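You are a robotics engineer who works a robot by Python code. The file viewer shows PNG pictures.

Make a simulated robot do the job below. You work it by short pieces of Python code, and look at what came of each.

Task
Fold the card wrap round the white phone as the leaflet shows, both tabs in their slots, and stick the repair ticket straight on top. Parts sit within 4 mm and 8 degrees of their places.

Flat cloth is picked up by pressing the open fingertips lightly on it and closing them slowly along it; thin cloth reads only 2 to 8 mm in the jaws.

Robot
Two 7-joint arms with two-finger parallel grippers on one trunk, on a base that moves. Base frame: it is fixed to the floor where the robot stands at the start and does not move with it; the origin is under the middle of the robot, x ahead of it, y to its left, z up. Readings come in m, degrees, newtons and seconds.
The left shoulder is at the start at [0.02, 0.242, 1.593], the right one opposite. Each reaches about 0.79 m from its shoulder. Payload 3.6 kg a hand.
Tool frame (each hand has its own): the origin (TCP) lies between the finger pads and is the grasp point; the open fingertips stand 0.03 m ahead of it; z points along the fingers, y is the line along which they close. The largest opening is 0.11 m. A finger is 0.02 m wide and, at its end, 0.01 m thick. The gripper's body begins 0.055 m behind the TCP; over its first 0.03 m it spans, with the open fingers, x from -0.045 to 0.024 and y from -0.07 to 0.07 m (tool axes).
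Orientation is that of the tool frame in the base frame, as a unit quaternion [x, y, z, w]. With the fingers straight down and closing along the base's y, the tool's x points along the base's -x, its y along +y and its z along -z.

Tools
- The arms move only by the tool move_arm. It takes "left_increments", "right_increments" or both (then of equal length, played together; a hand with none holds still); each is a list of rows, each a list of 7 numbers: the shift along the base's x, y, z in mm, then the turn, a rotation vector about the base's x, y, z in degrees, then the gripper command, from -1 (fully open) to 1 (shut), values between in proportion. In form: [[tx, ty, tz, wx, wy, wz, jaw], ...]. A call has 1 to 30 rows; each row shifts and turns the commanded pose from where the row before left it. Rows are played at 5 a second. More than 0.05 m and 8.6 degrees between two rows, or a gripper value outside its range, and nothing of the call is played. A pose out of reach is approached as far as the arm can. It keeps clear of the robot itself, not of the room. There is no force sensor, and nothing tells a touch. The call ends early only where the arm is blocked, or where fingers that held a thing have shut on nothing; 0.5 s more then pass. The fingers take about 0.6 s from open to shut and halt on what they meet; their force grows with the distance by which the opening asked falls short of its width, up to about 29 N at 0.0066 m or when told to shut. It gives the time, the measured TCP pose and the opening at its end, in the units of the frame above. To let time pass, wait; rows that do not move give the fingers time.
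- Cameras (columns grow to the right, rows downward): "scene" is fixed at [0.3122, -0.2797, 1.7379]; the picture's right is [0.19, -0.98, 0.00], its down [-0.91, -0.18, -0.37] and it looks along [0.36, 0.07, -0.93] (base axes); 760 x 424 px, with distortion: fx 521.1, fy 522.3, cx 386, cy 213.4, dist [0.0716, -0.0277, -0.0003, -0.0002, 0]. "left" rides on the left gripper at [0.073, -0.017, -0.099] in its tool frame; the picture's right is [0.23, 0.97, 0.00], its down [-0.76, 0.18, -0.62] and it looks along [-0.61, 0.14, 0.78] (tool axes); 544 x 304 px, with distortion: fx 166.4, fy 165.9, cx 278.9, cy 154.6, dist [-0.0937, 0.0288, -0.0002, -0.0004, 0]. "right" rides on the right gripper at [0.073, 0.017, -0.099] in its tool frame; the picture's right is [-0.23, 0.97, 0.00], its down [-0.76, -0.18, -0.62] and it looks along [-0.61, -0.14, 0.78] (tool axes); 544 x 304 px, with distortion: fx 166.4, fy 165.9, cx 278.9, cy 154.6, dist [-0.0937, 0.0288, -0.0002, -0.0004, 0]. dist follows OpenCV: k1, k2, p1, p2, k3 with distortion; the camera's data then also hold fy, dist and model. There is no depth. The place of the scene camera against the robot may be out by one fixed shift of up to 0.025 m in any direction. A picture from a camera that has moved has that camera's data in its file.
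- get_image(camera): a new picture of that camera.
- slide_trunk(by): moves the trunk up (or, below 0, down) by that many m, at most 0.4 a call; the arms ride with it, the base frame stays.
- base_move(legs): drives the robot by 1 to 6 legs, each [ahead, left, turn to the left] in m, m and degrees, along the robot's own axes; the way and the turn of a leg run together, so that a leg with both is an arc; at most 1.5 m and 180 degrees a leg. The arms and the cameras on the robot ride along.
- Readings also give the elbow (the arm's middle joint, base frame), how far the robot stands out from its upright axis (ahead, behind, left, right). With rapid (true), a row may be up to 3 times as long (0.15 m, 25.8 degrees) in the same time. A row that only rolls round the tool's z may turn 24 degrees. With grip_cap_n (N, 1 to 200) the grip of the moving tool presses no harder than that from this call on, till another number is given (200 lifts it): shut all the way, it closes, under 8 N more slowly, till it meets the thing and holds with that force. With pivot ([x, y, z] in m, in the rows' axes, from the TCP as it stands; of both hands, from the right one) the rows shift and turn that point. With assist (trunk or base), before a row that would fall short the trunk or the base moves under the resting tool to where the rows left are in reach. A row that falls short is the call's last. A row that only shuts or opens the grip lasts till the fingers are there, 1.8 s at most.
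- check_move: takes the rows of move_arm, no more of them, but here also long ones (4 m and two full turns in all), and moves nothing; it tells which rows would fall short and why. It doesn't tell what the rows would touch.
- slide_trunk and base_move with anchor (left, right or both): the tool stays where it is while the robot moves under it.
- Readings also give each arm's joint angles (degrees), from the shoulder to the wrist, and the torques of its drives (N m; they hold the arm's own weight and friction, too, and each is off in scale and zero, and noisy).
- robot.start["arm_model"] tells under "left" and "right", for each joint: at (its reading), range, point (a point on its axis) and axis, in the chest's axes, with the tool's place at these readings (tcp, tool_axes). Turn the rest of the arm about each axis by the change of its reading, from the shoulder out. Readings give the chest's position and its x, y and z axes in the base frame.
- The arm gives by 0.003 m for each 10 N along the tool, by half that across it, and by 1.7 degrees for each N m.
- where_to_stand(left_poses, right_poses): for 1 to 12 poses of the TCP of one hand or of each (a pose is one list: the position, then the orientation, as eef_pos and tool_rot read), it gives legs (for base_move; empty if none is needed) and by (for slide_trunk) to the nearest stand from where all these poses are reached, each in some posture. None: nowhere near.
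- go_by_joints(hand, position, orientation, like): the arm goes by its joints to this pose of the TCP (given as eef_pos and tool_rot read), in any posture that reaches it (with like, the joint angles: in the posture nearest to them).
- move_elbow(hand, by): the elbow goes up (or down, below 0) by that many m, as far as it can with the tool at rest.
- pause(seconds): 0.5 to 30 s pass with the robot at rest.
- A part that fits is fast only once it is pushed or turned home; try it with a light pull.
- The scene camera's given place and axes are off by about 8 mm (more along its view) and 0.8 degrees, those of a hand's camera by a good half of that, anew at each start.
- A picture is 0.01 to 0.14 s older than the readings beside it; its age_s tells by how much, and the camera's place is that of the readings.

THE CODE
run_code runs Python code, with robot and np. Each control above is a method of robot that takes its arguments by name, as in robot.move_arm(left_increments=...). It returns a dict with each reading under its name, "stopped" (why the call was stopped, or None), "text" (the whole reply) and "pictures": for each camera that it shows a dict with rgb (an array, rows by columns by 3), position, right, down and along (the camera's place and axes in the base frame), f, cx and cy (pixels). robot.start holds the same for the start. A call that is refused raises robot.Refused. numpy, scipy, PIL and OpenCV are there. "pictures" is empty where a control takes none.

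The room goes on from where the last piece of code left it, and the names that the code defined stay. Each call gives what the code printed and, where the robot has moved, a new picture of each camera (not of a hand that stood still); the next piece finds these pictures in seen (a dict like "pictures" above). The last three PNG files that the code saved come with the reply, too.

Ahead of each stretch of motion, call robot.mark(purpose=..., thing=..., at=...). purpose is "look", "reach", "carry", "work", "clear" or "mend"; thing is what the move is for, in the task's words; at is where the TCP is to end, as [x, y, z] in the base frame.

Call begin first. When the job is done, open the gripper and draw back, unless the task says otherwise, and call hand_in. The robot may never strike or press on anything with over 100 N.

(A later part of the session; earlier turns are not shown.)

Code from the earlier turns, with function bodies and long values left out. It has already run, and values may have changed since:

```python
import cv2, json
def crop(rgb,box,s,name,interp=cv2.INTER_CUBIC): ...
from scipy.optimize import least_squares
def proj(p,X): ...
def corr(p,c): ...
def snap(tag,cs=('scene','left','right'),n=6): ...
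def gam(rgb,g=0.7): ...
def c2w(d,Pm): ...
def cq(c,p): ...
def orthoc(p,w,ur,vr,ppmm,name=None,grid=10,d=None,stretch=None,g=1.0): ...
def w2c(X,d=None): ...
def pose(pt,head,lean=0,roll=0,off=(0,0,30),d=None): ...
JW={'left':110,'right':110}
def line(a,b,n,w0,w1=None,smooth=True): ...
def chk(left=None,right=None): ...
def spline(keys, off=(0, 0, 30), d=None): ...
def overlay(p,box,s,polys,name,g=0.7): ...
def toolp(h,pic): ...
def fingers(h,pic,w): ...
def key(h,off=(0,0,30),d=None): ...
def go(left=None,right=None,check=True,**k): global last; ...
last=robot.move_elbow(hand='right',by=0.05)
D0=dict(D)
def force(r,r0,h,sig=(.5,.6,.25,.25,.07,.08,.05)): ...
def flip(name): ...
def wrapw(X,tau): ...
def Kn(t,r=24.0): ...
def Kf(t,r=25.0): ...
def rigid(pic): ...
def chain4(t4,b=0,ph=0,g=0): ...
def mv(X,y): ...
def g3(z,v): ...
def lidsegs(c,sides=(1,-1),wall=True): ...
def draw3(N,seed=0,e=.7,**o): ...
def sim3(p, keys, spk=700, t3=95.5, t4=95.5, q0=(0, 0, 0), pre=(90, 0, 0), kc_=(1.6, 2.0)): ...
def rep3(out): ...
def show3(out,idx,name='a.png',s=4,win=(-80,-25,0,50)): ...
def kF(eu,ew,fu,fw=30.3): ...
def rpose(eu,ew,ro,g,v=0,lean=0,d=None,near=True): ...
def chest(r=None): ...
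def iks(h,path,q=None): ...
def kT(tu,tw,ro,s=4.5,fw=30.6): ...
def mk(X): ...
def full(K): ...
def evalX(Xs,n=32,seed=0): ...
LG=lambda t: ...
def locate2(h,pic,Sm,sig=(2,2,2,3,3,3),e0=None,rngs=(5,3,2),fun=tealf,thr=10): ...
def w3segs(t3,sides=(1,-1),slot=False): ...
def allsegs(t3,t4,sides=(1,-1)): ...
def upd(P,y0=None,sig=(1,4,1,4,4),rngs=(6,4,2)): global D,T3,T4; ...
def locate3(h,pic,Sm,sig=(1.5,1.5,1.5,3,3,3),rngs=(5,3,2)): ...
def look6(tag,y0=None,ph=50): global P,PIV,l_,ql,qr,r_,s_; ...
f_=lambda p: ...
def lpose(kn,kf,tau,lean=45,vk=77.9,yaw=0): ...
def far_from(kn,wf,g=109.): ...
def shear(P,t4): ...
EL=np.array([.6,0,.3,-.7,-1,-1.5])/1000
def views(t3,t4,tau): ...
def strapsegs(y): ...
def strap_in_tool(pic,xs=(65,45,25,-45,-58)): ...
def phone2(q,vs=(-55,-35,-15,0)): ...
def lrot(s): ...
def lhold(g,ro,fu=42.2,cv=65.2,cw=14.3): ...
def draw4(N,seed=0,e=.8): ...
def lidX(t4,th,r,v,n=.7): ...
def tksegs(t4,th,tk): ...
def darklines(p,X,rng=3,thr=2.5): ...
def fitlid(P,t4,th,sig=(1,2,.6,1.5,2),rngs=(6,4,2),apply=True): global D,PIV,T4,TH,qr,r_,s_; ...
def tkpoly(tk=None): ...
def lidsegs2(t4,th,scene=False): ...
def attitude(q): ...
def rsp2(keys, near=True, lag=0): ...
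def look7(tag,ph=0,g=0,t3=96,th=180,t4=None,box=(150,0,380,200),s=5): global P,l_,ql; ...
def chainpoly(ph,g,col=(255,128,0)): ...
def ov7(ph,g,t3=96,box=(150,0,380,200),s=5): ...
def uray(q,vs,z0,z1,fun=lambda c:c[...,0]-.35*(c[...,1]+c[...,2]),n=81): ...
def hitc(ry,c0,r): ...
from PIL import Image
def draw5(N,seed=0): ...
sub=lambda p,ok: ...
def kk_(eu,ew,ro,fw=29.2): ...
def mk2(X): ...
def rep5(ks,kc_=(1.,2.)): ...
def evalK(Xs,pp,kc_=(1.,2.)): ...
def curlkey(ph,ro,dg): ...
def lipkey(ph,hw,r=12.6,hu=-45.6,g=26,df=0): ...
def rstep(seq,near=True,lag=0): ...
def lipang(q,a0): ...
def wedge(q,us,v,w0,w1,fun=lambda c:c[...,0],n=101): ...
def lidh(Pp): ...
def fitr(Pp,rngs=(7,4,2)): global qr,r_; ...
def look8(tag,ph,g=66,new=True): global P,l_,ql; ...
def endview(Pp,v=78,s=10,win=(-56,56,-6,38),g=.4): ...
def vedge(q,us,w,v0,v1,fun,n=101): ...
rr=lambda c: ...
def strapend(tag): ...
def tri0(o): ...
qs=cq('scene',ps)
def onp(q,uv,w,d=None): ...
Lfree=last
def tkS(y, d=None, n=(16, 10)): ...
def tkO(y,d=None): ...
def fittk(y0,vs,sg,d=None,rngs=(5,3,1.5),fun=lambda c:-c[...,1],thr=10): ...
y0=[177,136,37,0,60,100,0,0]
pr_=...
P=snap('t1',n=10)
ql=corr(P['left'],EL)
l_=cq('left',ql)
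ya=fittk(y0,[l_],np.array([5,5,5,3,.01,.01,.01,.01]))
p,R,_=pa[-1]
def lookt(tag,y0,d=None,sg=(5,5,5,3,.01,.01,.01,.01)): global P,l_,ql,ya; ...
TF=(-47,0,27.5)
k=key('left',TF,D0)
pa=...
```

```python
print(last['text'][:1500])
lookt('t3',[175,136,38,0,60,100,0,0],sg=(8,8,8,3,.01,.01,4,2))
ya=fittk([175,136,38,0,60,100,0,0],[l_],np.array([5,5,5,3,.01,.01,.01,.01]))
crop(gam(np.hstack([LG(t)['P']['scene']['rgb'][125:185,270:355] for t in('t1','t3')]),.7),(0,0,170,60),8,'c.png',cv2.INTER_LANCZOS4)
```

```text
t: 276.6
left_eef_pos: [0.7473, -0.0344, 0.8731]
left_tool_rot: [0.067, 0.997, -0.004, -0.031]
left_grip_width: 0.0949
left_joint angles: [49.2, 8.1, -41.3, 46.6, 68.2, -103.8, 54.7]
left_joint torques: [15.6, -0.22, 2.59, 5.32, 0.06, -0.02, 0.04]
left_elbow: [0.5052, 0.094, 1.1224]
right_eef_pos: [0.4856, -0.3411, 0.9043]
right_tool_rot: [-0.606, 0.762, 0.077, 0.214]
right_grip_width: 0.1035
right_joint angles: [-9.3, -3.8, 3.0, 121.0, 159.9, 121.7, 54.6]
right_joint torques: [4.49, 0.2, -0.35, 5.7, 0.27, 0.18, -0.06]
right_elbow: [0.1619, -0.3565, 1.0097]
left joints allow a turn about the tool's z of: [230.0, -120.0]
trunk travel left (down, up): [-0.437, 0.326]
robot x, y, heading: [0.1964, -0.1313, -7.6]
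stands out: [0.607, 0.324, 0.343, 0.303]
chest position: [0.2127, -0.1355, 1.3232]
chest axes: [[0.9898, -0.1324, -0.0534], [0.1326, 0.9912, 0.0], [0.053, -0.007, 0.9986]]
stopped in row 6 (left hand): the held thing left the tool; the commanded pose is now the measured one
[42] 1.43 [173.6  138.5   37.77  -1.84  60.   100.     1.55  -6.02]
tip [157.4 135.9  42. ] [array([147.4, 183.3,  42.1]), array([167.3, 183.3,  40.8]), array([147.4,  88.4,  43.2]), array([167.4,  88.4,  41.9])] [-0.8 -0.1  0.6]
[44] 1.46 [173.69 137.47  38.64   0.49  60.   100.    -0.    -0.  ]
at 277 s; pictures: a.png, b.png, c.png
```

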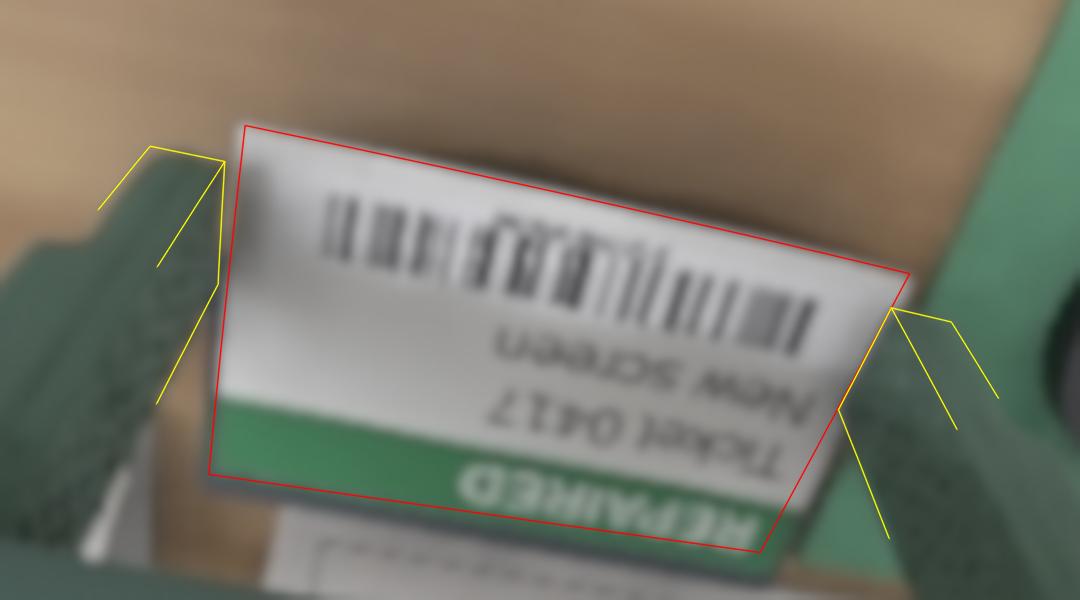

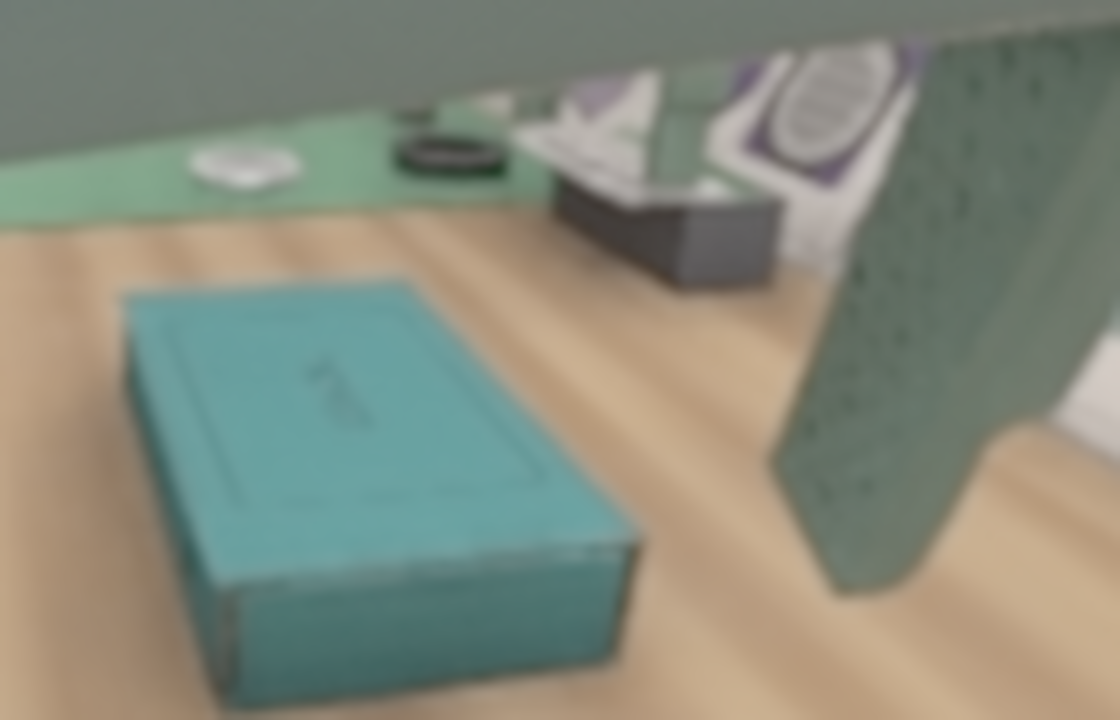

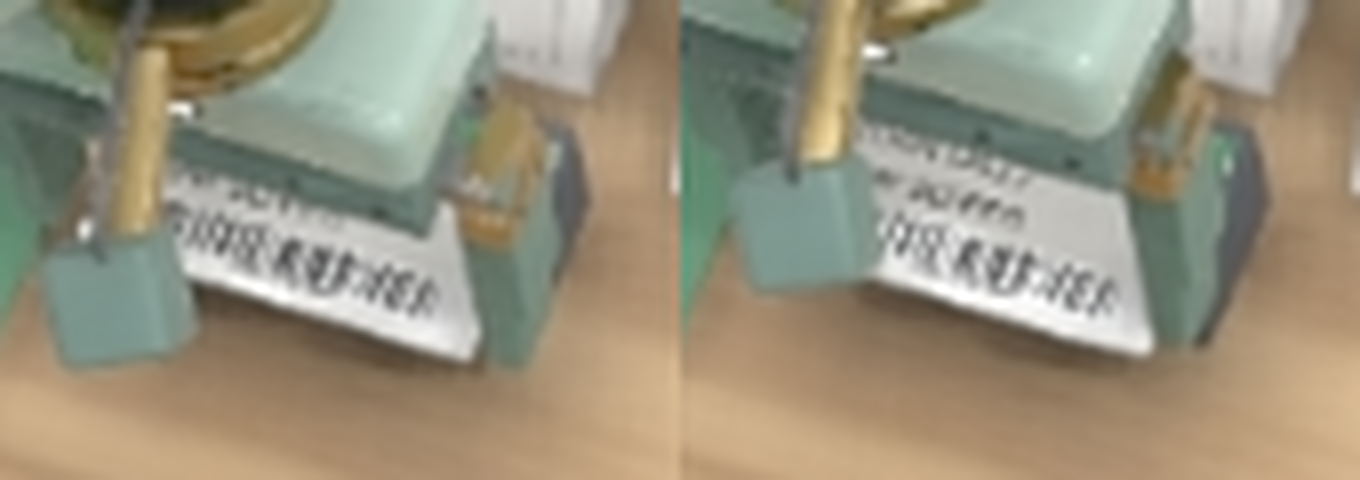

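```python
JW['left']=95; k=key('left',d=D0); print(np.round(k,1)); k[4]%=360
pa=spline([k,(1,k[1],k[2],k[3],180,k[5],0.2,110),(2,159,135.6,41.5,180,-2.5,0.3,110),(5,159.2,135.6,32.0,180,0,0.3,110),(8,159.2,135.6,32.0,180,0,0.3,110)],d=D0)
pa=[(p,R,g) for (p,R,_),g in zip(pa,[110]*6+[102,93])]
robot.mark(purpose='mend',thing='repair ticket',at=[float(x) for x in pa[-1][0]])
go(pa,None); L4=last
lookt('t4',[174,136,38.7,0,60,100,0,0])
```

```text
[  0.  159.2 134.8  42.9 179.8  -3.5   0.7  95. ]
t 278.7 []
  left tip [143.6 178.   31.1] err [-2.1  0.6 -0.9] [ 0.3  0.1 -0.1] w 0.0998 
     q [46.4, 9.7, -42.5, 50.9, 64.6, -99.7, 55.1] tau [16.57, -2.49, 2.78, 5.75, 0.38, 0.45, 0.09]
[42] 1.2 [174.21 135.08  38.45   0.03  60.   100.    -0.    -0.  ]
tip [157.3 135.3  30.1] [array([147.5, 185.2,  30.1]), array([167.5, 185.2,  30. ]), array([147. ,  85.4,  30.1]), array([167. ,  85.4,  30.1])] [ 0.6 -2.2  0.4]
at 279 s; pictures: scene, left, a.png, b.png
```

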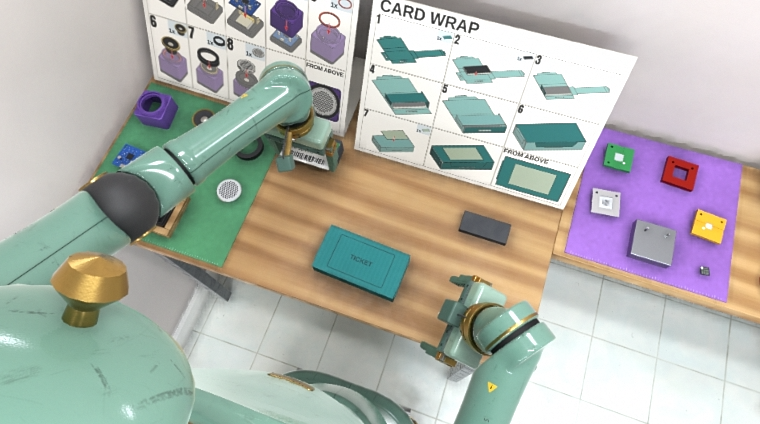

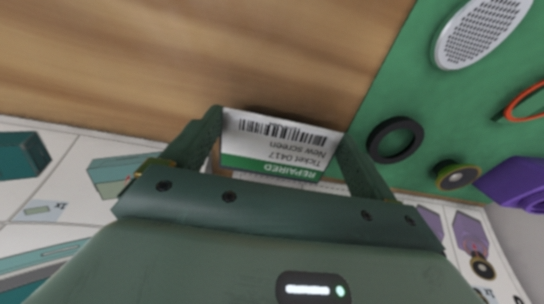

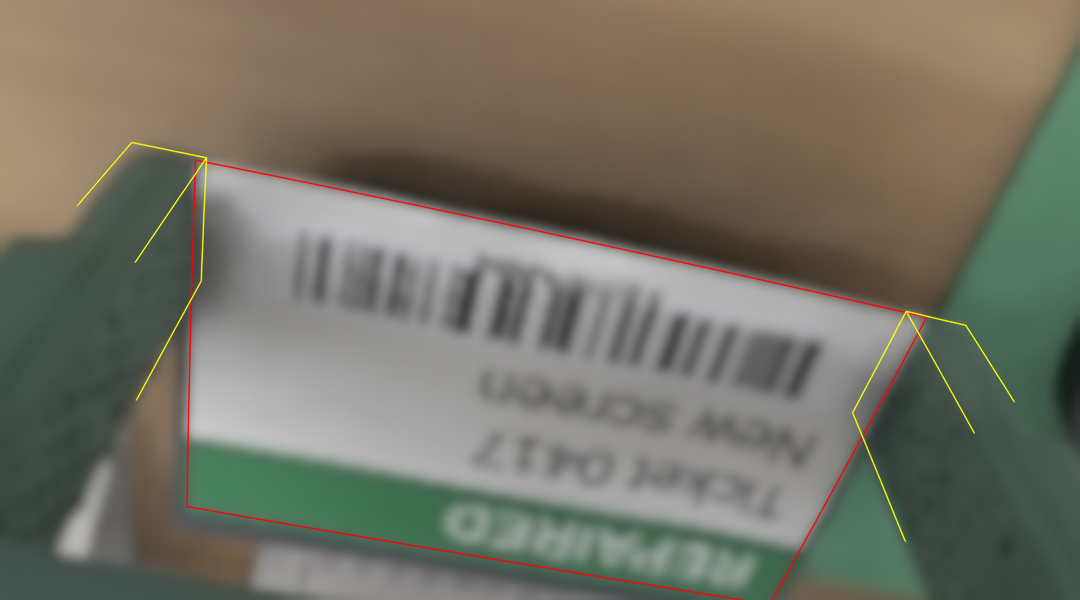

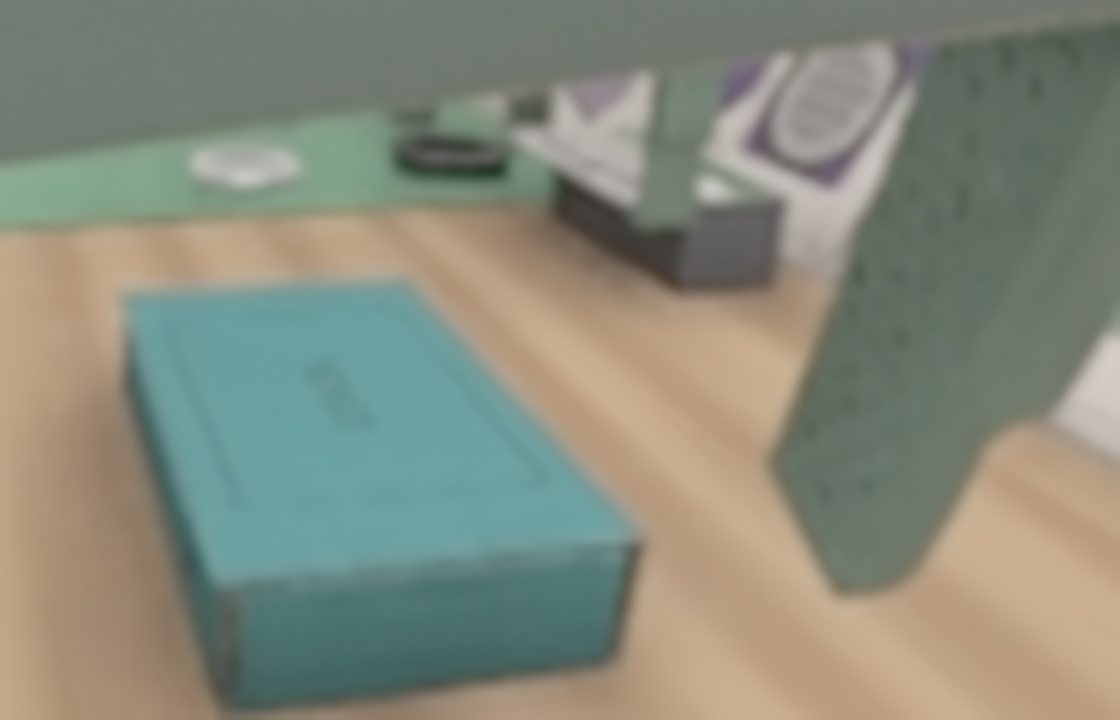

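```python
k=key('left',d=D0); k[4]%=360
pa=spline([k,(4,k[1],k[2]+.5,k[3]+7,180,0,0.3,93)],d=D0)
robot.mark(purpose='carry',thing='repair ticket',at=[float(x) for x in pa[-1][0]])
go(pa,None)
lookt('t5',[174,136,41,0,60,100,0,0],sg=(5,5,8,3,.01,.01,4,.01)); print(force(last,L4,'left'))
```

```text
t 279.9 ['stopped in row 4 (left hand): the held thing left the tool; the commanded pose is now the measured one']
  left tip [143.8 176.6  37.3] err [-1.8 -1.3 -1.7] [ 0.3  0.3 -0. ] w 0.0934 
     q [46.6, 9.7, -42.2, 51.7, 65.3, -101.2, 56.1] tau [15.68, -0.34, 2.82, 5.32, -0.05, 0.01, 0.0]
Traceback (most recent call last):
  File "code231", line 4, in <module>
    go(pa,None)
    ~~^^^^^^^^^
  File "code26", line 15, in go
    if odd: raise RuntimeError('ended early')
            ^^^^^^^^^^^^^^^^^^^^^^^^^^^^^^^^^
RuntimeError: ended early
at 280 s; pictures: scene, left
```

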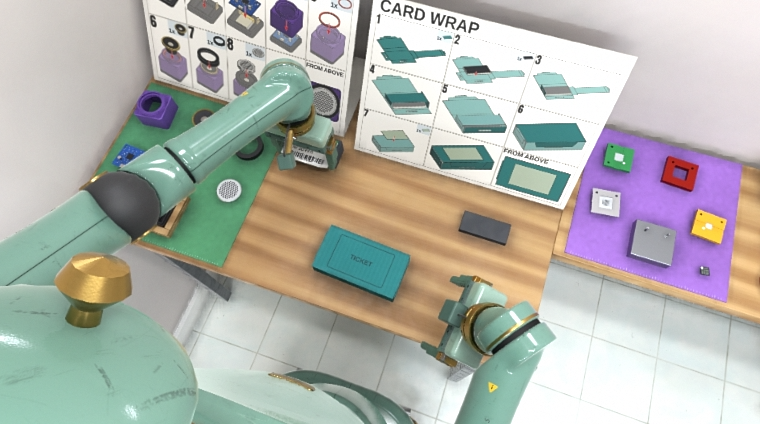

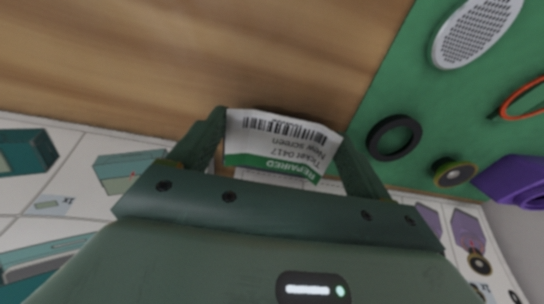

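```python
P=snap('t5',n=14); ql=corr(P['left'],EL); l_=cq('left',ql); print(force(last,Lfree,'left'))
p,R=toolp('left',ql); print('tip',w2c(p+R@[0,0,.03],D0).round(1))
crop(gam(P['left']['rgb'],.7),(190,85,370,195),7,'a.png',cv2.INTER_LANCZOS4)
crop(gam(np.hstack([LG(t)['P']['right']['rgb'][::-1,::-1][98:140,275:325] for t in('t3','t5')]),.5),(0,0,100,42),14,'b.png',cv2.INTER_LANCZOS4)
crop(gam(np.hstack([LG(t)['P']['scene']['rgb'][125:185,270:355] for t in('t3','t5')]),.7),(0,0,170,60),8,'c.png',cv2.INTER_LANCZOS4)
```

```text
(array([-0.2,  0.2,  0.4]), array([0.5, 0.3, 0.8]))
tip [157.6 135.2  34.6]
at 280 s; pictures: a.png, b.png, c.png
```

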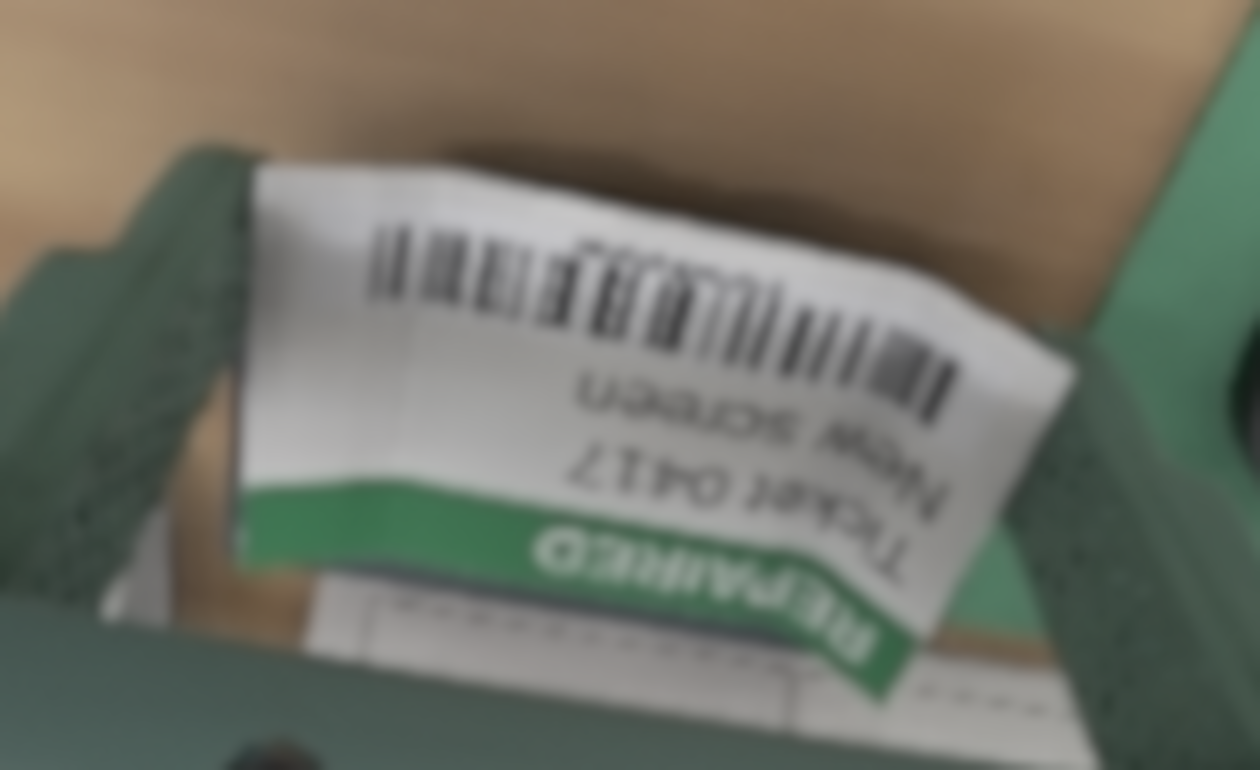

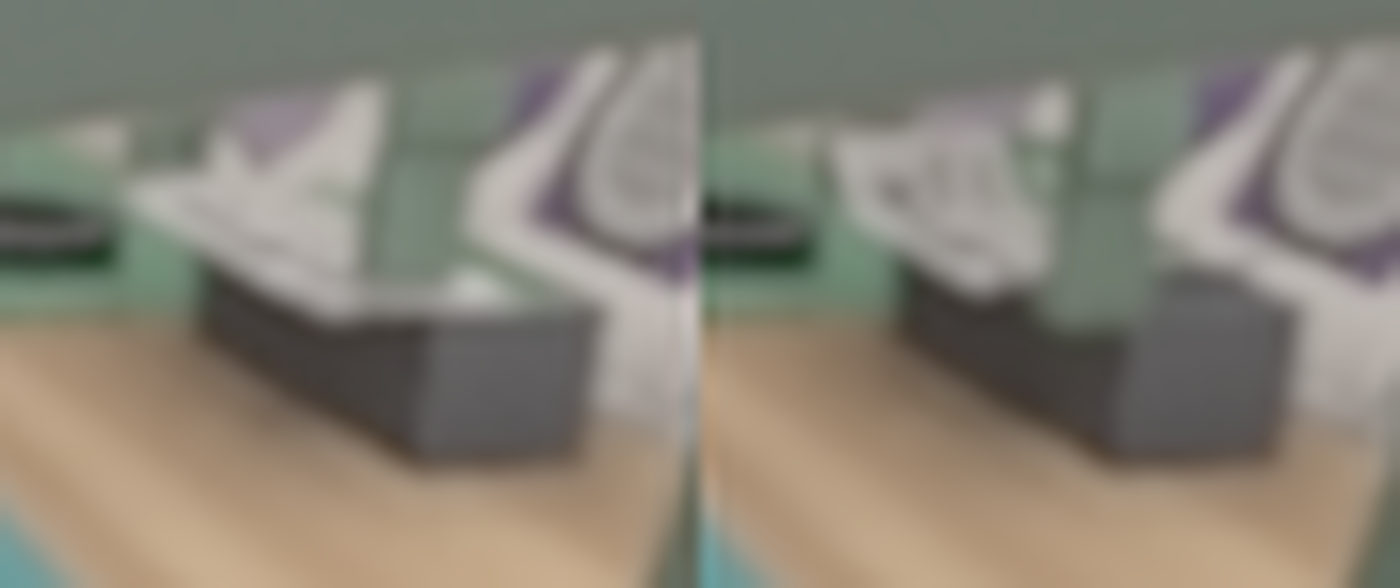

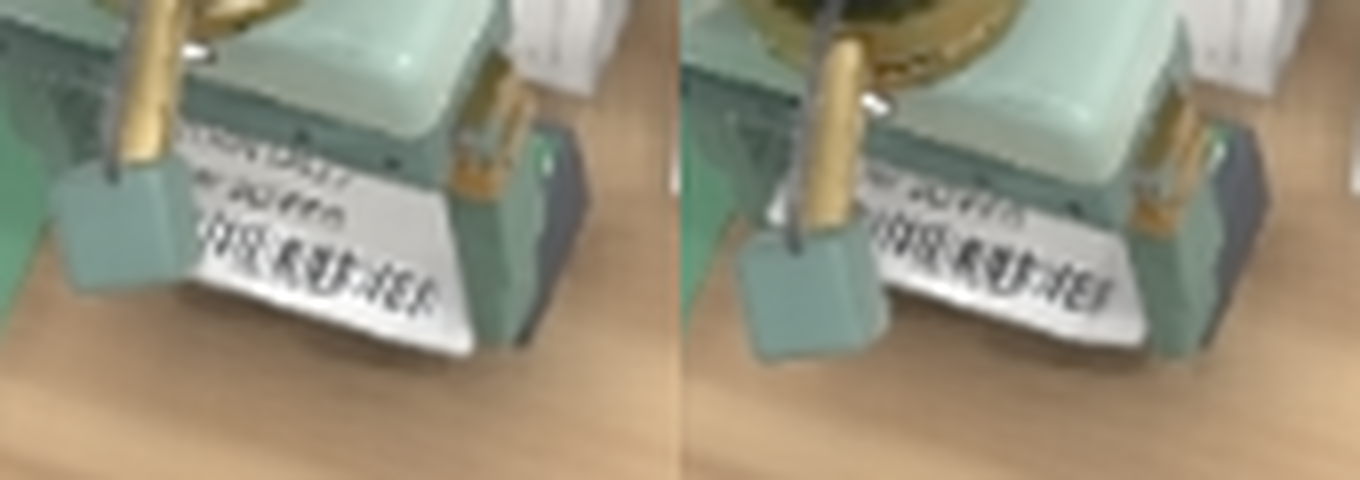

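```python
def rectT(tag,w=38.3,s=6):
    q=cq('left',corr(LG(tag)['P']['left'],EL)); return orthoc(q,w,(135,222),(75,197),s,grid=0,d=D0)[1]
ref=rectT('t1'); outs=[]
for t in('t0','t1','t3','t4','t5'):
    im=rectT(t); M=np.eye(2,3,dtype=np.float32); mask=np.zeros(ref.shape[:2],np.uint8); mask[(222-200)*6:(222-150)*6,(197-160)*6:(197-113)*6]=1
    hp=lambda a:(a[...,0]-cv2.GaussianBlur(a[...,0],(0,0),25)).astype(np.float32)
    _,M=cv2.findTransformECC(hp(ref),hp(im),M,cv2.MOTION_AFFINE,(3,200,1e-6),mask,15); im=cv2.warpAffine(im,M,im.shape[1::-1],flags=cv2.INTER_CUBIC|cv2.WARP_INVERSE_MAP); outs.append(im)
    pr=im[:(222-196)*6,(197-135)*6:(197-115)*6].mean(1); g=np.gradient(pr[:,0]); k=g[5:].argmin()+5; g2=np.gradient(pr[:,1]-pr[:,2]); k2=g2[5:].argmax()+5
    print(t,'block far',round(222-k/6,1),'ticket far',round(222-k2/6,1),M.round(3).tolist())
Image.fromarray(np.clip(gam(np.vstack([np.hstack([outs[1],outs[2]]),np.hstack([outs[3],outs[4]])]),.7),0,255).astype(np.uint8)).save('a.png')
```

```text
t0 block far 210.3 ticket far 206.0 [[0.9929999709129333, -0.0020000000949949026, 7.71999979019165], [0.0010000000474974513, 0.9929999709129333, 3.700000047683716]]
t1 block far 210.0 ticket far 206.0 [[1.0, -0.0, -0.0], [-0.0, 1.0, 0.0]]
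t3 block far 210.5 ticket far 205.5 [[0.9940000176429749, 0.004000000189989805, -0.28700000047683716], [-0.006000000052154064, 0.9990000128746033, 11.288000106811523]]
t4 block far 209.8 ticket far 206.2 [[0.9959999918937683, 0.0010000000474974513, 14.347999572753906], [-0.006000000052154064, 1.0, 6.103000164031982]]
t5 block far 210.2 ticket far 205.8 [[0.9909999966621399, -0.0, 5.890999794006348], [0.0020000000949949026, 0.9890000224113464, 10.840999603271484]]
at 280 s; pictures: a.png
```

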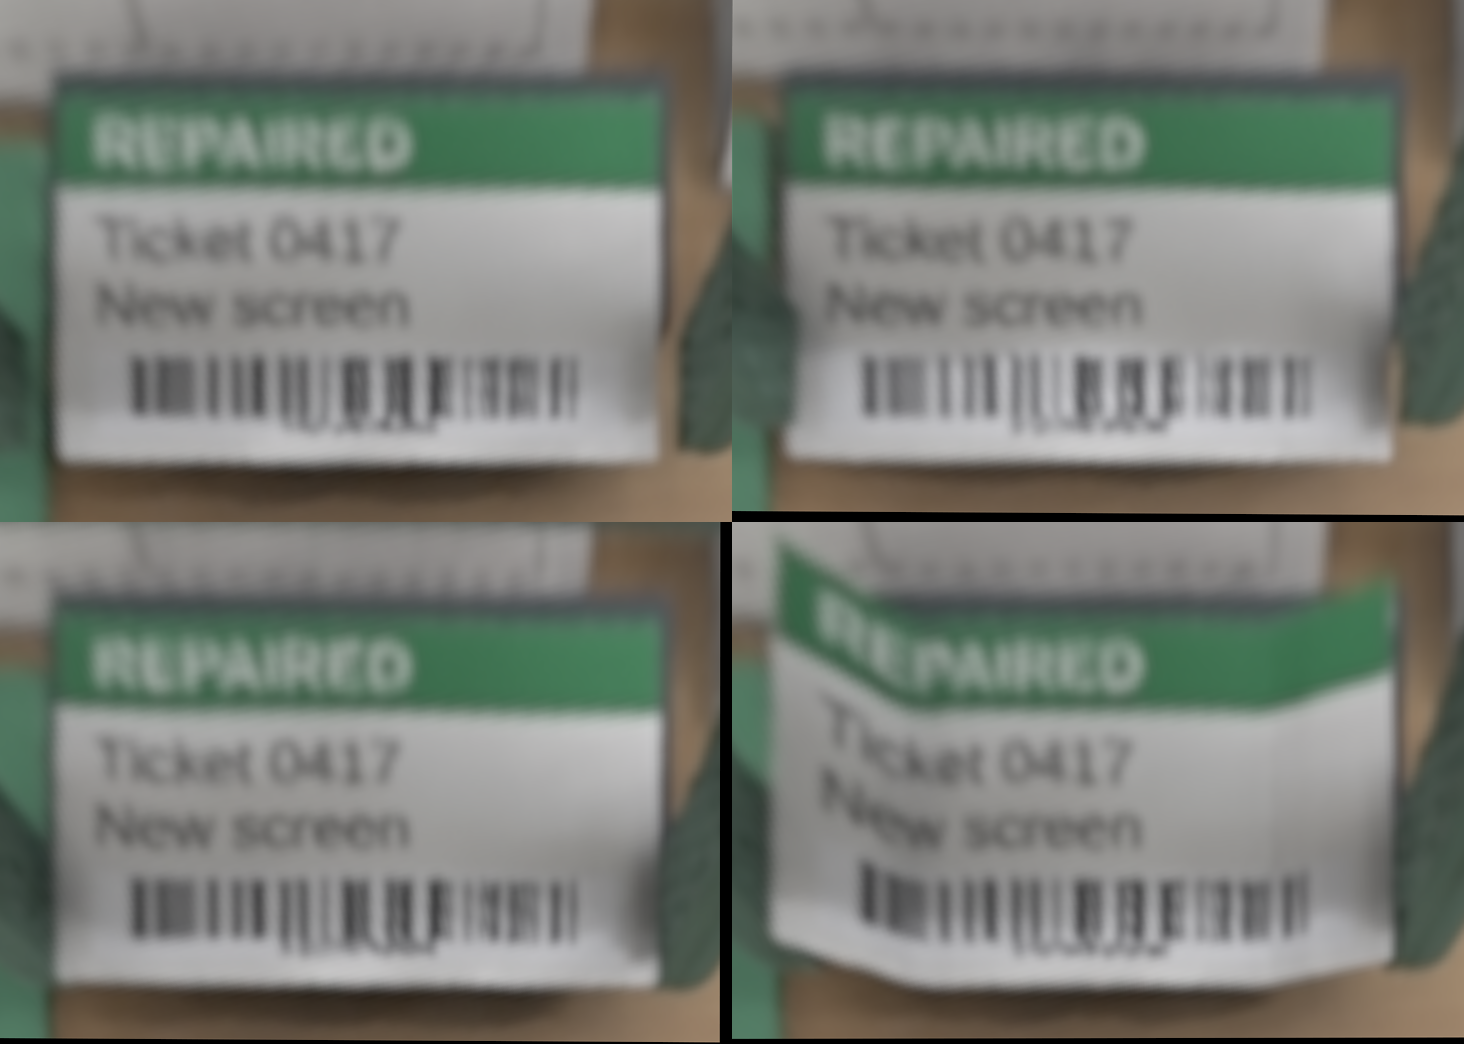

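```python
def onv(q,uv,v):
    s=least_squares(lambda z:proj(q,c2w(D0,[z[0],v,z[1]]))-np.array(uv),[250,100]); return s.x.round(1)
b=onp(qs,(563,209),-1.4); print('wrap leaflet',b,onv(qs,(637,57),b[1]))
b=onp(qs,(343.3,136.8),-1.4); print('other leaflet',b,onv(qs,(346.5,115),b[1]),onv(qs,(360,1),b[1]))
b=onp(qs,(154,80),-1.4); print(b,onv(qs,(142.5,1),b[1]))
JW['left']=93.4; k=key('left',d=D0); k[4]%=360; print(np.round(k,1))
pa=spline([k,(2,k[1],k[2],k[3],180,0,.3,110),(4,160,135.5,48,178,0,0,110),(8,171,135.5,52,135,0,0,95),(12,180,135.5,47,90,0,0,76)],d=D0)
chk(pa); q_=iks('left',pa[1::2]); q_=iks('left',[pose([180,136,33],90,0,0,d=D0)],q_); iks('left',line(pose([180,136,50],90,0,0,d=D0),pose([0,0,30],90),4,60),q_)
```

```text
wrap leaflet [ 229.  -356.9] [387.5 250.8]
other leaflet [241.5  94.4] [269.1  38.2] [377.7 227.8]
[238.6 515.4] [319.7 137.3]
[  0.  157.1 135.1  37.3 180.   -0.3   0.   93.4]
every row is in reach
[  46.   10.  -42.   53.   65. -101.   56.] 0.0 elbow [-127.  266.  310.] wrist [144. 178. 257.]
[  47.   10.  -42.   54.   67. -104.   56.] 0.0002 elbow [-125.  268.  313.] wrist [146. 177. 268.]
[  48.   11.  -44.   52.   68. -103.   39.] 0.0 elbow [-119.  268.  319.] wrist [152. 178. 271.]
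[  51.   10.  -47.   50.   70. -101.   12.] 0.0 elbow [-112.  267.  327.] wrist [158. 178. 272.]
[ 52.  10. -49.  47.  71. -98. -12.] 0.0 elbow [-107.  265.  333.] wrist [162. 178. 271.]
[ 54.   9. -51.  43.  72. -96. -37.] 0.0 elbow [-102.  260.  339.] wrist [167. 179. 267.]
[ 54.   8. -52.  39.  70. -92. -40.] 0.0 elbow [-100.  252.  339.] wrist [166. 179. 253.]
[  48.   11.  -52.   57.   72. -102.  -26.] 0.0 elbow [-122.  269.  316.] wrist [134. 144. 266.]
[  42.   11.  -55.   71.   71. -107.  -13.] 0.0 elbow [-145.  264.  291.] wrist [ 83.  90. 260.]
[  38.    8.  -59.   78.   69. -111.   -3.] 0.0002 elbow [-164.  246.  273.] wrist [ 32.  35. 254.]
[  35.    5.  -62.   81.   67. -113.    2.] 0.0 elbow [-176.  230.  263.] wrist [ -0.   0. 250.]
at 280 s; pictures: scene
```

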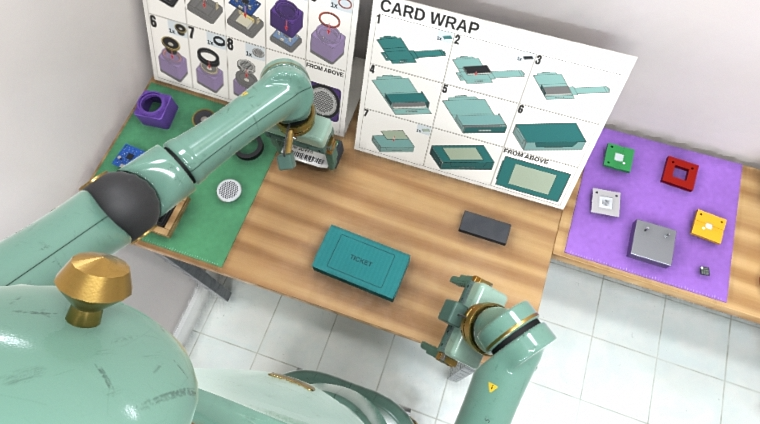

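```python
pa=spline([k,(1,k[1],k[2],k[3],180,0,.1,98),(2,k[1],k[2],k[3]+.5,180,0,.1,105),(3,158,k[2],44,180,0,0,108),(5,161,135.5,56,172,0,0,108),(9,172,135.5,56,128,0,0,92),(13,180,135.5,47,90,0,0,76)],d=D0)
robot.mark(purpose='mend',thing='repair ticket',at=[float(x) for x in pa[-1][0]])
go(pa,None); Lfree=last
lookt('t6',[175,136,38,0,60,100,0,0])
overlay(l_,(190,40,390,200),6,tkO(ya)+fingers('left',ql,76),'a.png',.7)
```

```text
Traceback (most recent call last):
  File "code235", line 3, in <module>
    go(pa,None); Lfree=last
    ~~^^^^^^^^^
  File "code26", line 7, in go
    last=robot.move_arm(**args(left,right),**k)
Refused: row 7 steps farther than a row can; nothing moved
at 280 s; pictures: scene
```

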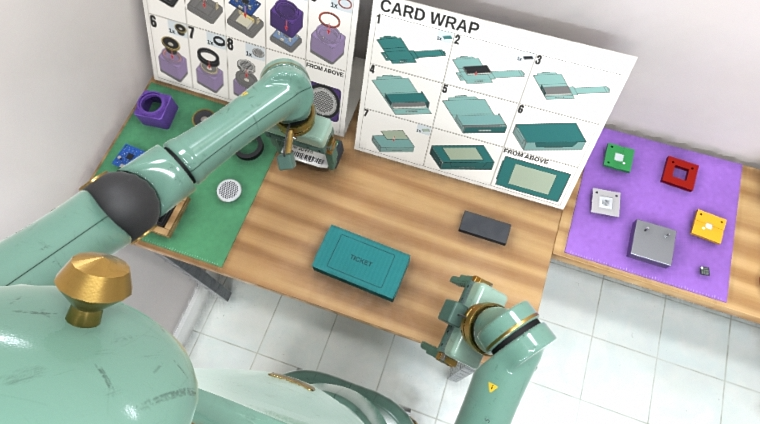

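```python
pa=spline([k,(1,k[1],k[2],k[3],180,0,.1,98),(2,k[1],k[2],k[3]+.5,180,0,.1,105),(3,158,k[2],44,180,0,0,108),(5,161,135.5,56,171,0,0,108),(10,172,135.5,56,132,0,0,92),(14,178.5,135.5,50,101,0,0,79),(16,180,135.5,47,90,0,0,76)],d=D0)
robot.mark(purpose='mend',thing='repair ticket',at=[float(x) for x in pa[-1][0]])
go(pa,None); Lfree=last
lookt('t6',[175,136,38,0,60,100,0,0])
overlay(l_,(190,40,390,200),6,tkO(ya)+fingers('left',ql,76),'a.png',.7)
```

```text
t 283.5 []
  left tip [167.3 178.6  46. ] err [ 0.8  0.2 -1. ] [-0.2  0.2 -0.2] w 0.0773 
     q [53.3, 8.9, -49.5, 42.9, 70.4, -95.8, -37.3] tau [16.74, -0.56, 2.79, 4.71, -0.04, -0.02, 0.07]
[50] 0.55 [177.19 136.61  38.43  -0.04  60.   100.    -0.     0.  ]
tip [181.3 135.   45. ] [array([220. , 144.8,  45. ]), array([219.9, 124.8,  45. ]), array([142.7, 145.1,  44.9]), array([142.6, 125.1,  45. ])] [0. 0. 0.]
at 284 s; pictures: scene, left, b.png, a.png
```

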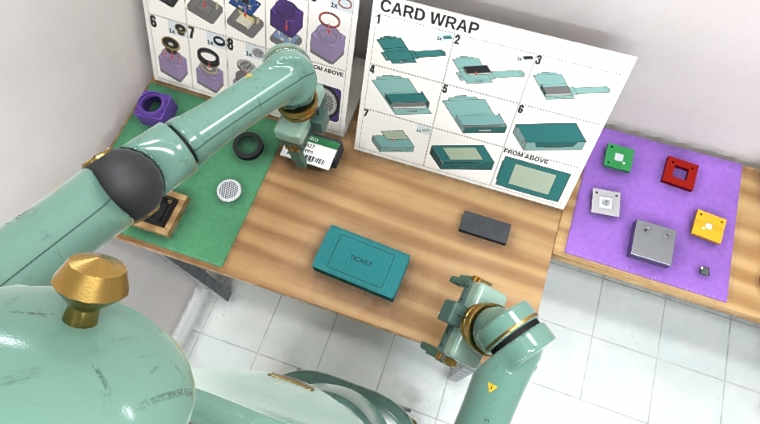

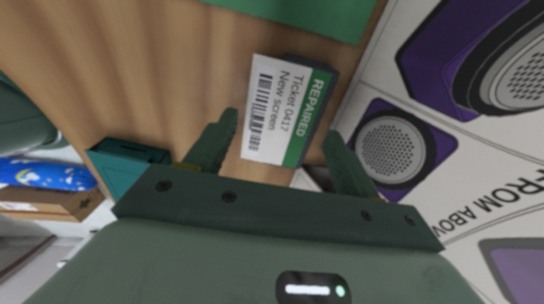

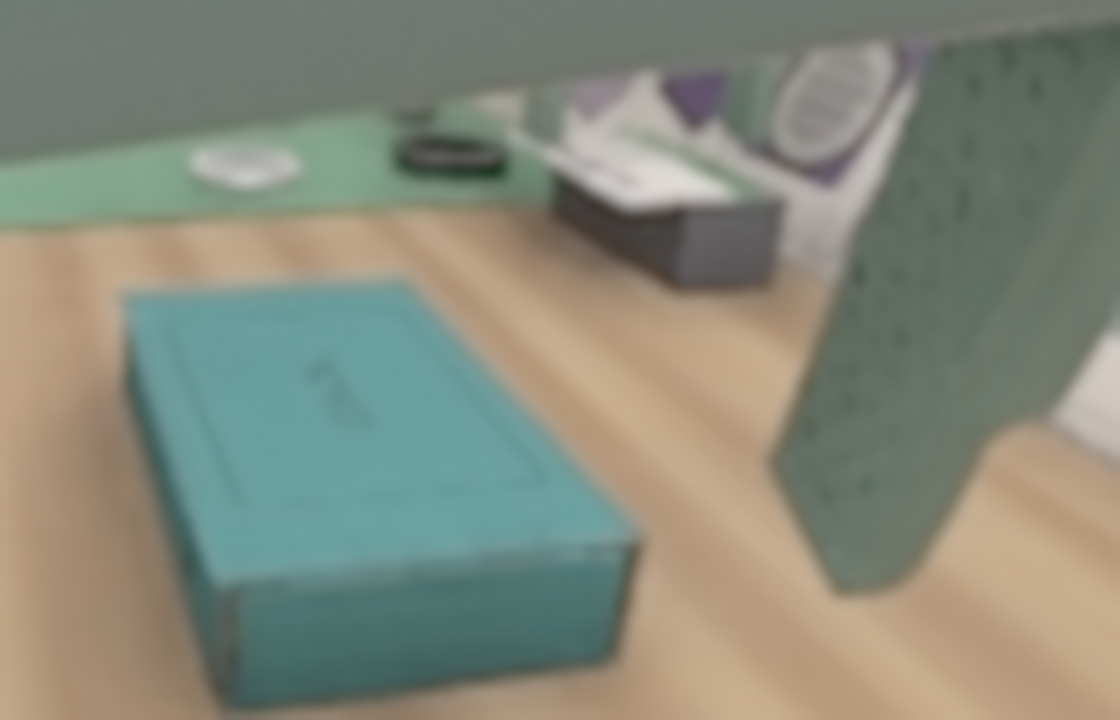

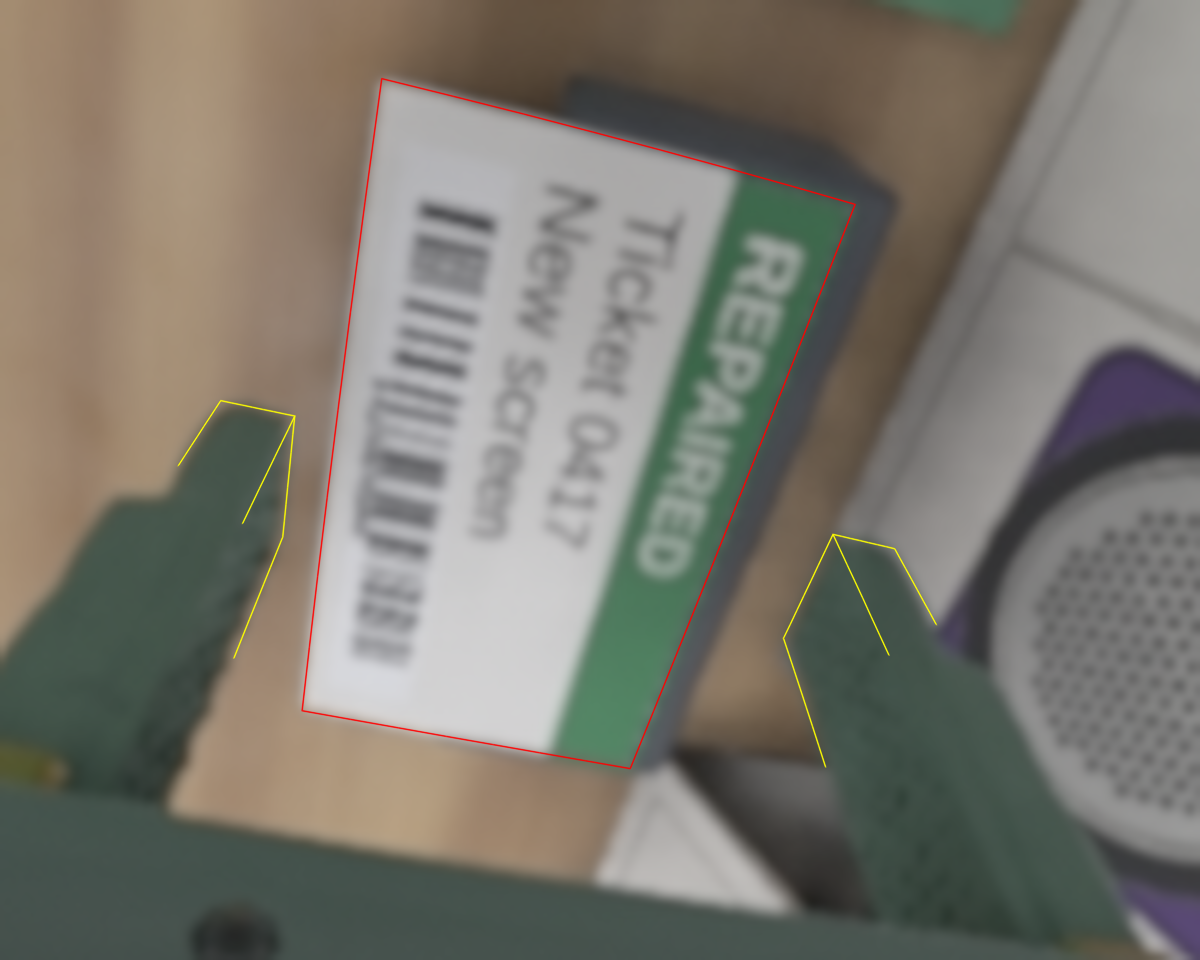

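```python
k=key('left',d=D0); print(onp(l_,(190+790/6,40+490/6),37.8))
e=(k[1]+1.0,k[2]+1.6,k[3]-11.2,90,0,0)
pa=spline([k,(4,)+e+(76,),(10,)+e+(76,)],d=D0)
pa=[(p,R,g) for (p,R,_),g in zip(pa,[76]*5+[72,68.7,65.4,62.1,58.8])]
robot.mark(purpose='reach',thing='repair ticket',at=[float(x) for x in pa[-1][0]])
go(pa,None)
lookt('t7',[179,136,38,0,60,100,0,0])
overlay(l_,(190,40,390,200),6,tkO(ya)+fingers('left',ql,last['left_grip_width']*1000),'a.png',.7)
```

```text
[215.  146.1]
t 295.7 []
  left tip [165.8 179.7  34.8] err [-1.6 -0.3 -1. ] [-0.2  0.1  0.4] w 0.0668 
     q [53.6, 7.6, -49.8, 38.6, 69.1, -92.3, -39.9] tau [19.71, 0.82, 3.03, 5.25, -0.8, 0.56, -0.25]
[50] 0.81 [175.33 136.83  37.76  -0.19  60.   100.    -0.     0.  ]
tip [178.9 136.7  32.6] [array([212.2, 146.9,  32.5]), array([212.3, 126.9,  32.5]), array([145.4, 146.6,  32.6]), array([145.5, 126.6,  32.7])] [ 6.1  1.7 -0.3]
at 300 s; pictures: scene, left, b.png, a.png
```

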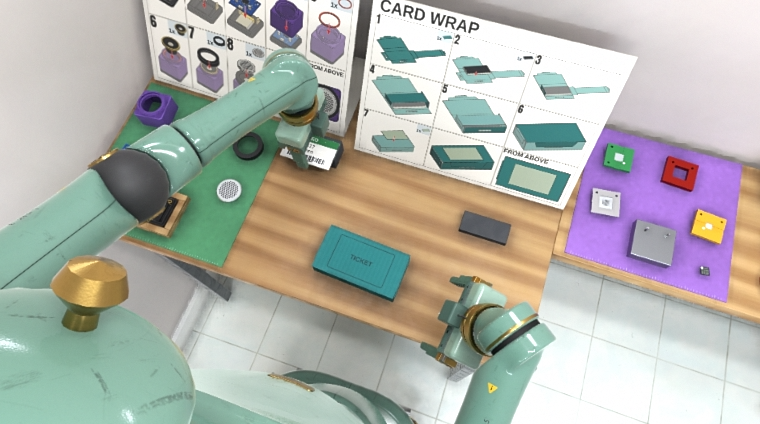

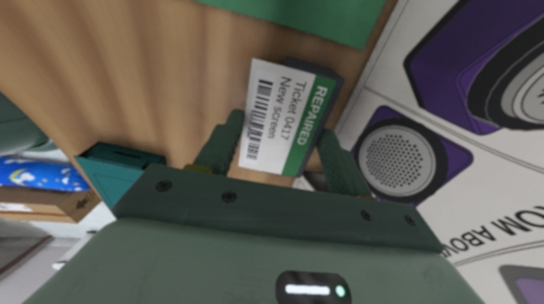

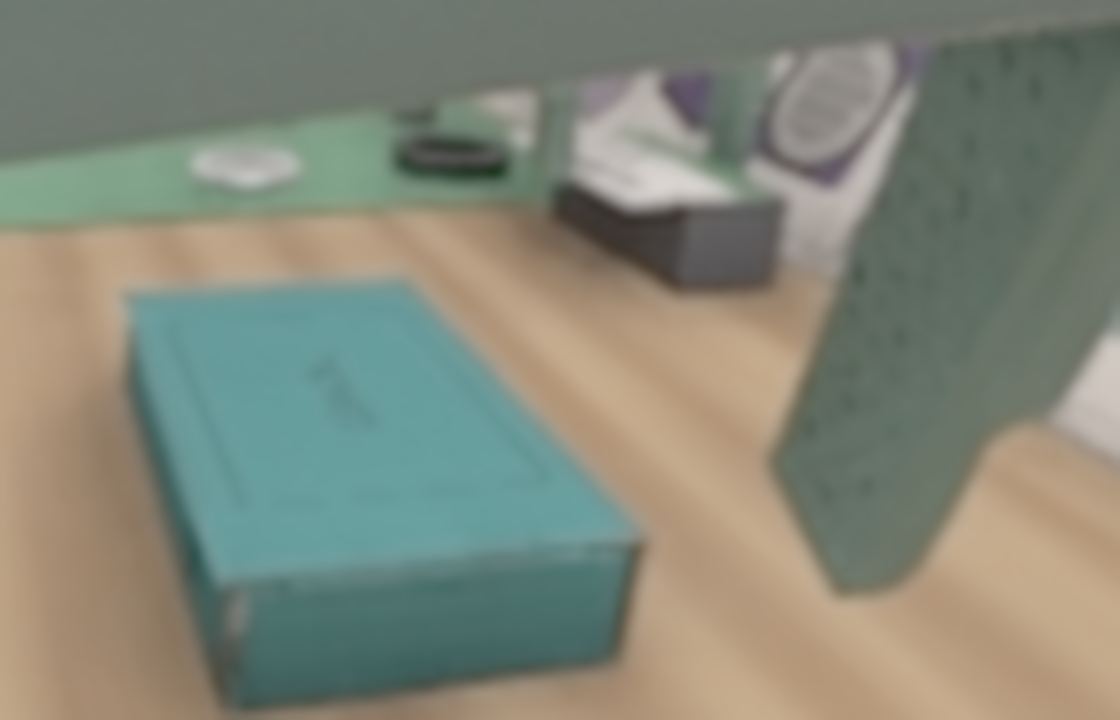

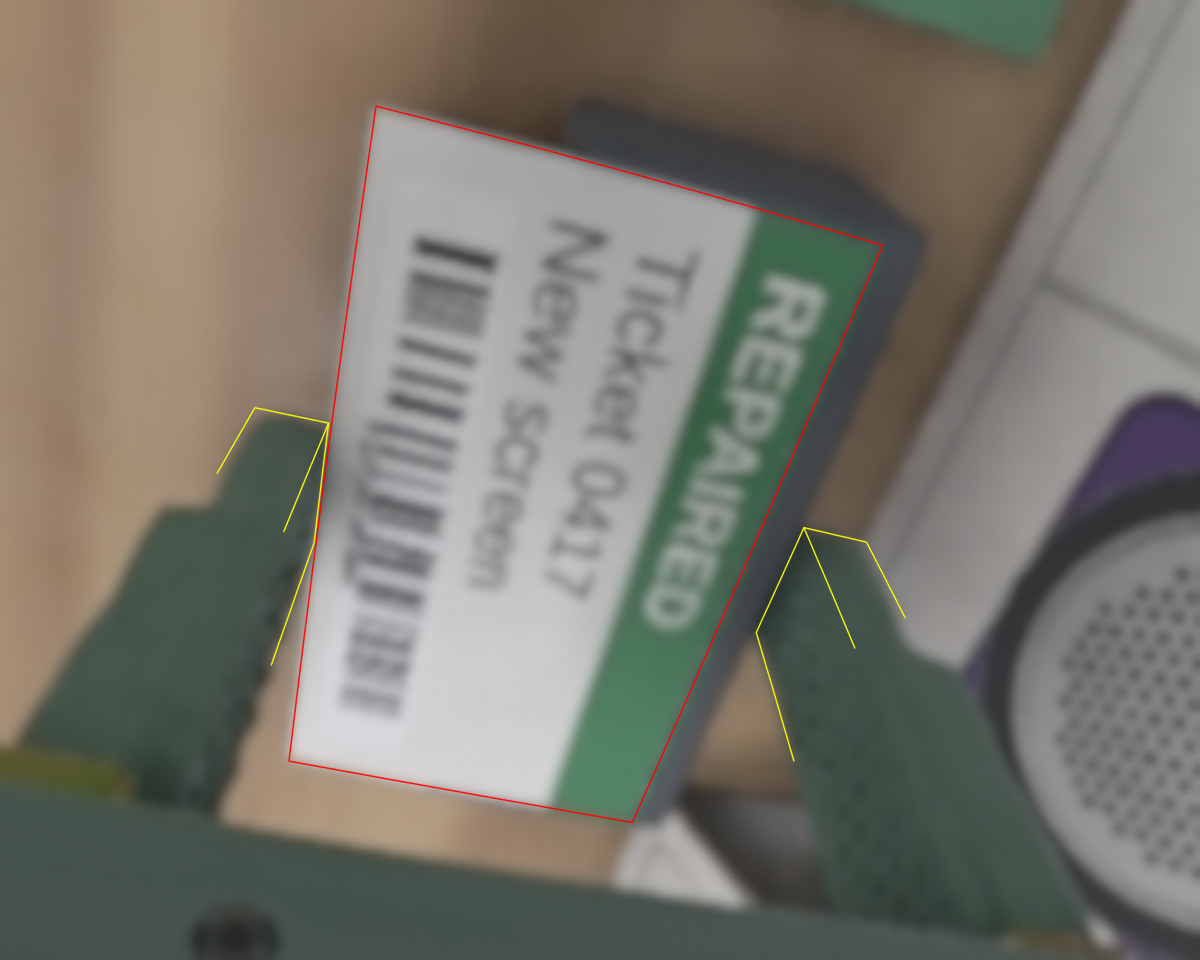

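```python
L7=last; FP=(0,33.4,27); k=key('left',FP,D0)
pa=spline([k,(4,k[1],k[2],k[3],90,0,2.5,58.8)],FP,D0)
robot.mark(purpose='work',thing='repair ticket: peel it off its block',at=[float(x) for x in pa[-1][0]])
try: go(pa,None)
except RuntimeError as e: print(e)
lookt('t8',[178,136,38,0,60,100,0,0],sg=(5,5,5,3,.01,.01,3,.01))
overlay(l_,(190,40,390,200),6,tkO(ya)+fingers('left',ql,last['left_grip_width']*1000),'a.png',.7)
print(np.array(last['left_joint torques'])-L7['left_joint torques'])
```

```text
t 301.5 []
  left tip [166.5 180.7  35. ] err [-0.8  0.7 -2.3] [-0.3  0.3  0.3] w 0.0671 
     q [56.3, 4.9, -49.1, 31.2, 70.4, -92.8, -43.1] tau [20.42, 0.37, 2.57, 5.99, -0.69, 0.61, -0.19]
[50] 0.72 [175.77 136.66  38.46   0.1   60.   100.    -1.42   0.  ]
tip [179.4 136.5  34.8] [array([212.9, 146.7,  33.2]), array([213. , 126.7,  33.2]), array([145.9, 146.3,  36.3]), array([146. , 126.3,  36.4])] [6.  1.4 1.3]
[ 0.71 -0.45 -0.46  0.74  0.11  0.05  0.06]
at 306 s; pictures: scene, b.png, a.png
```

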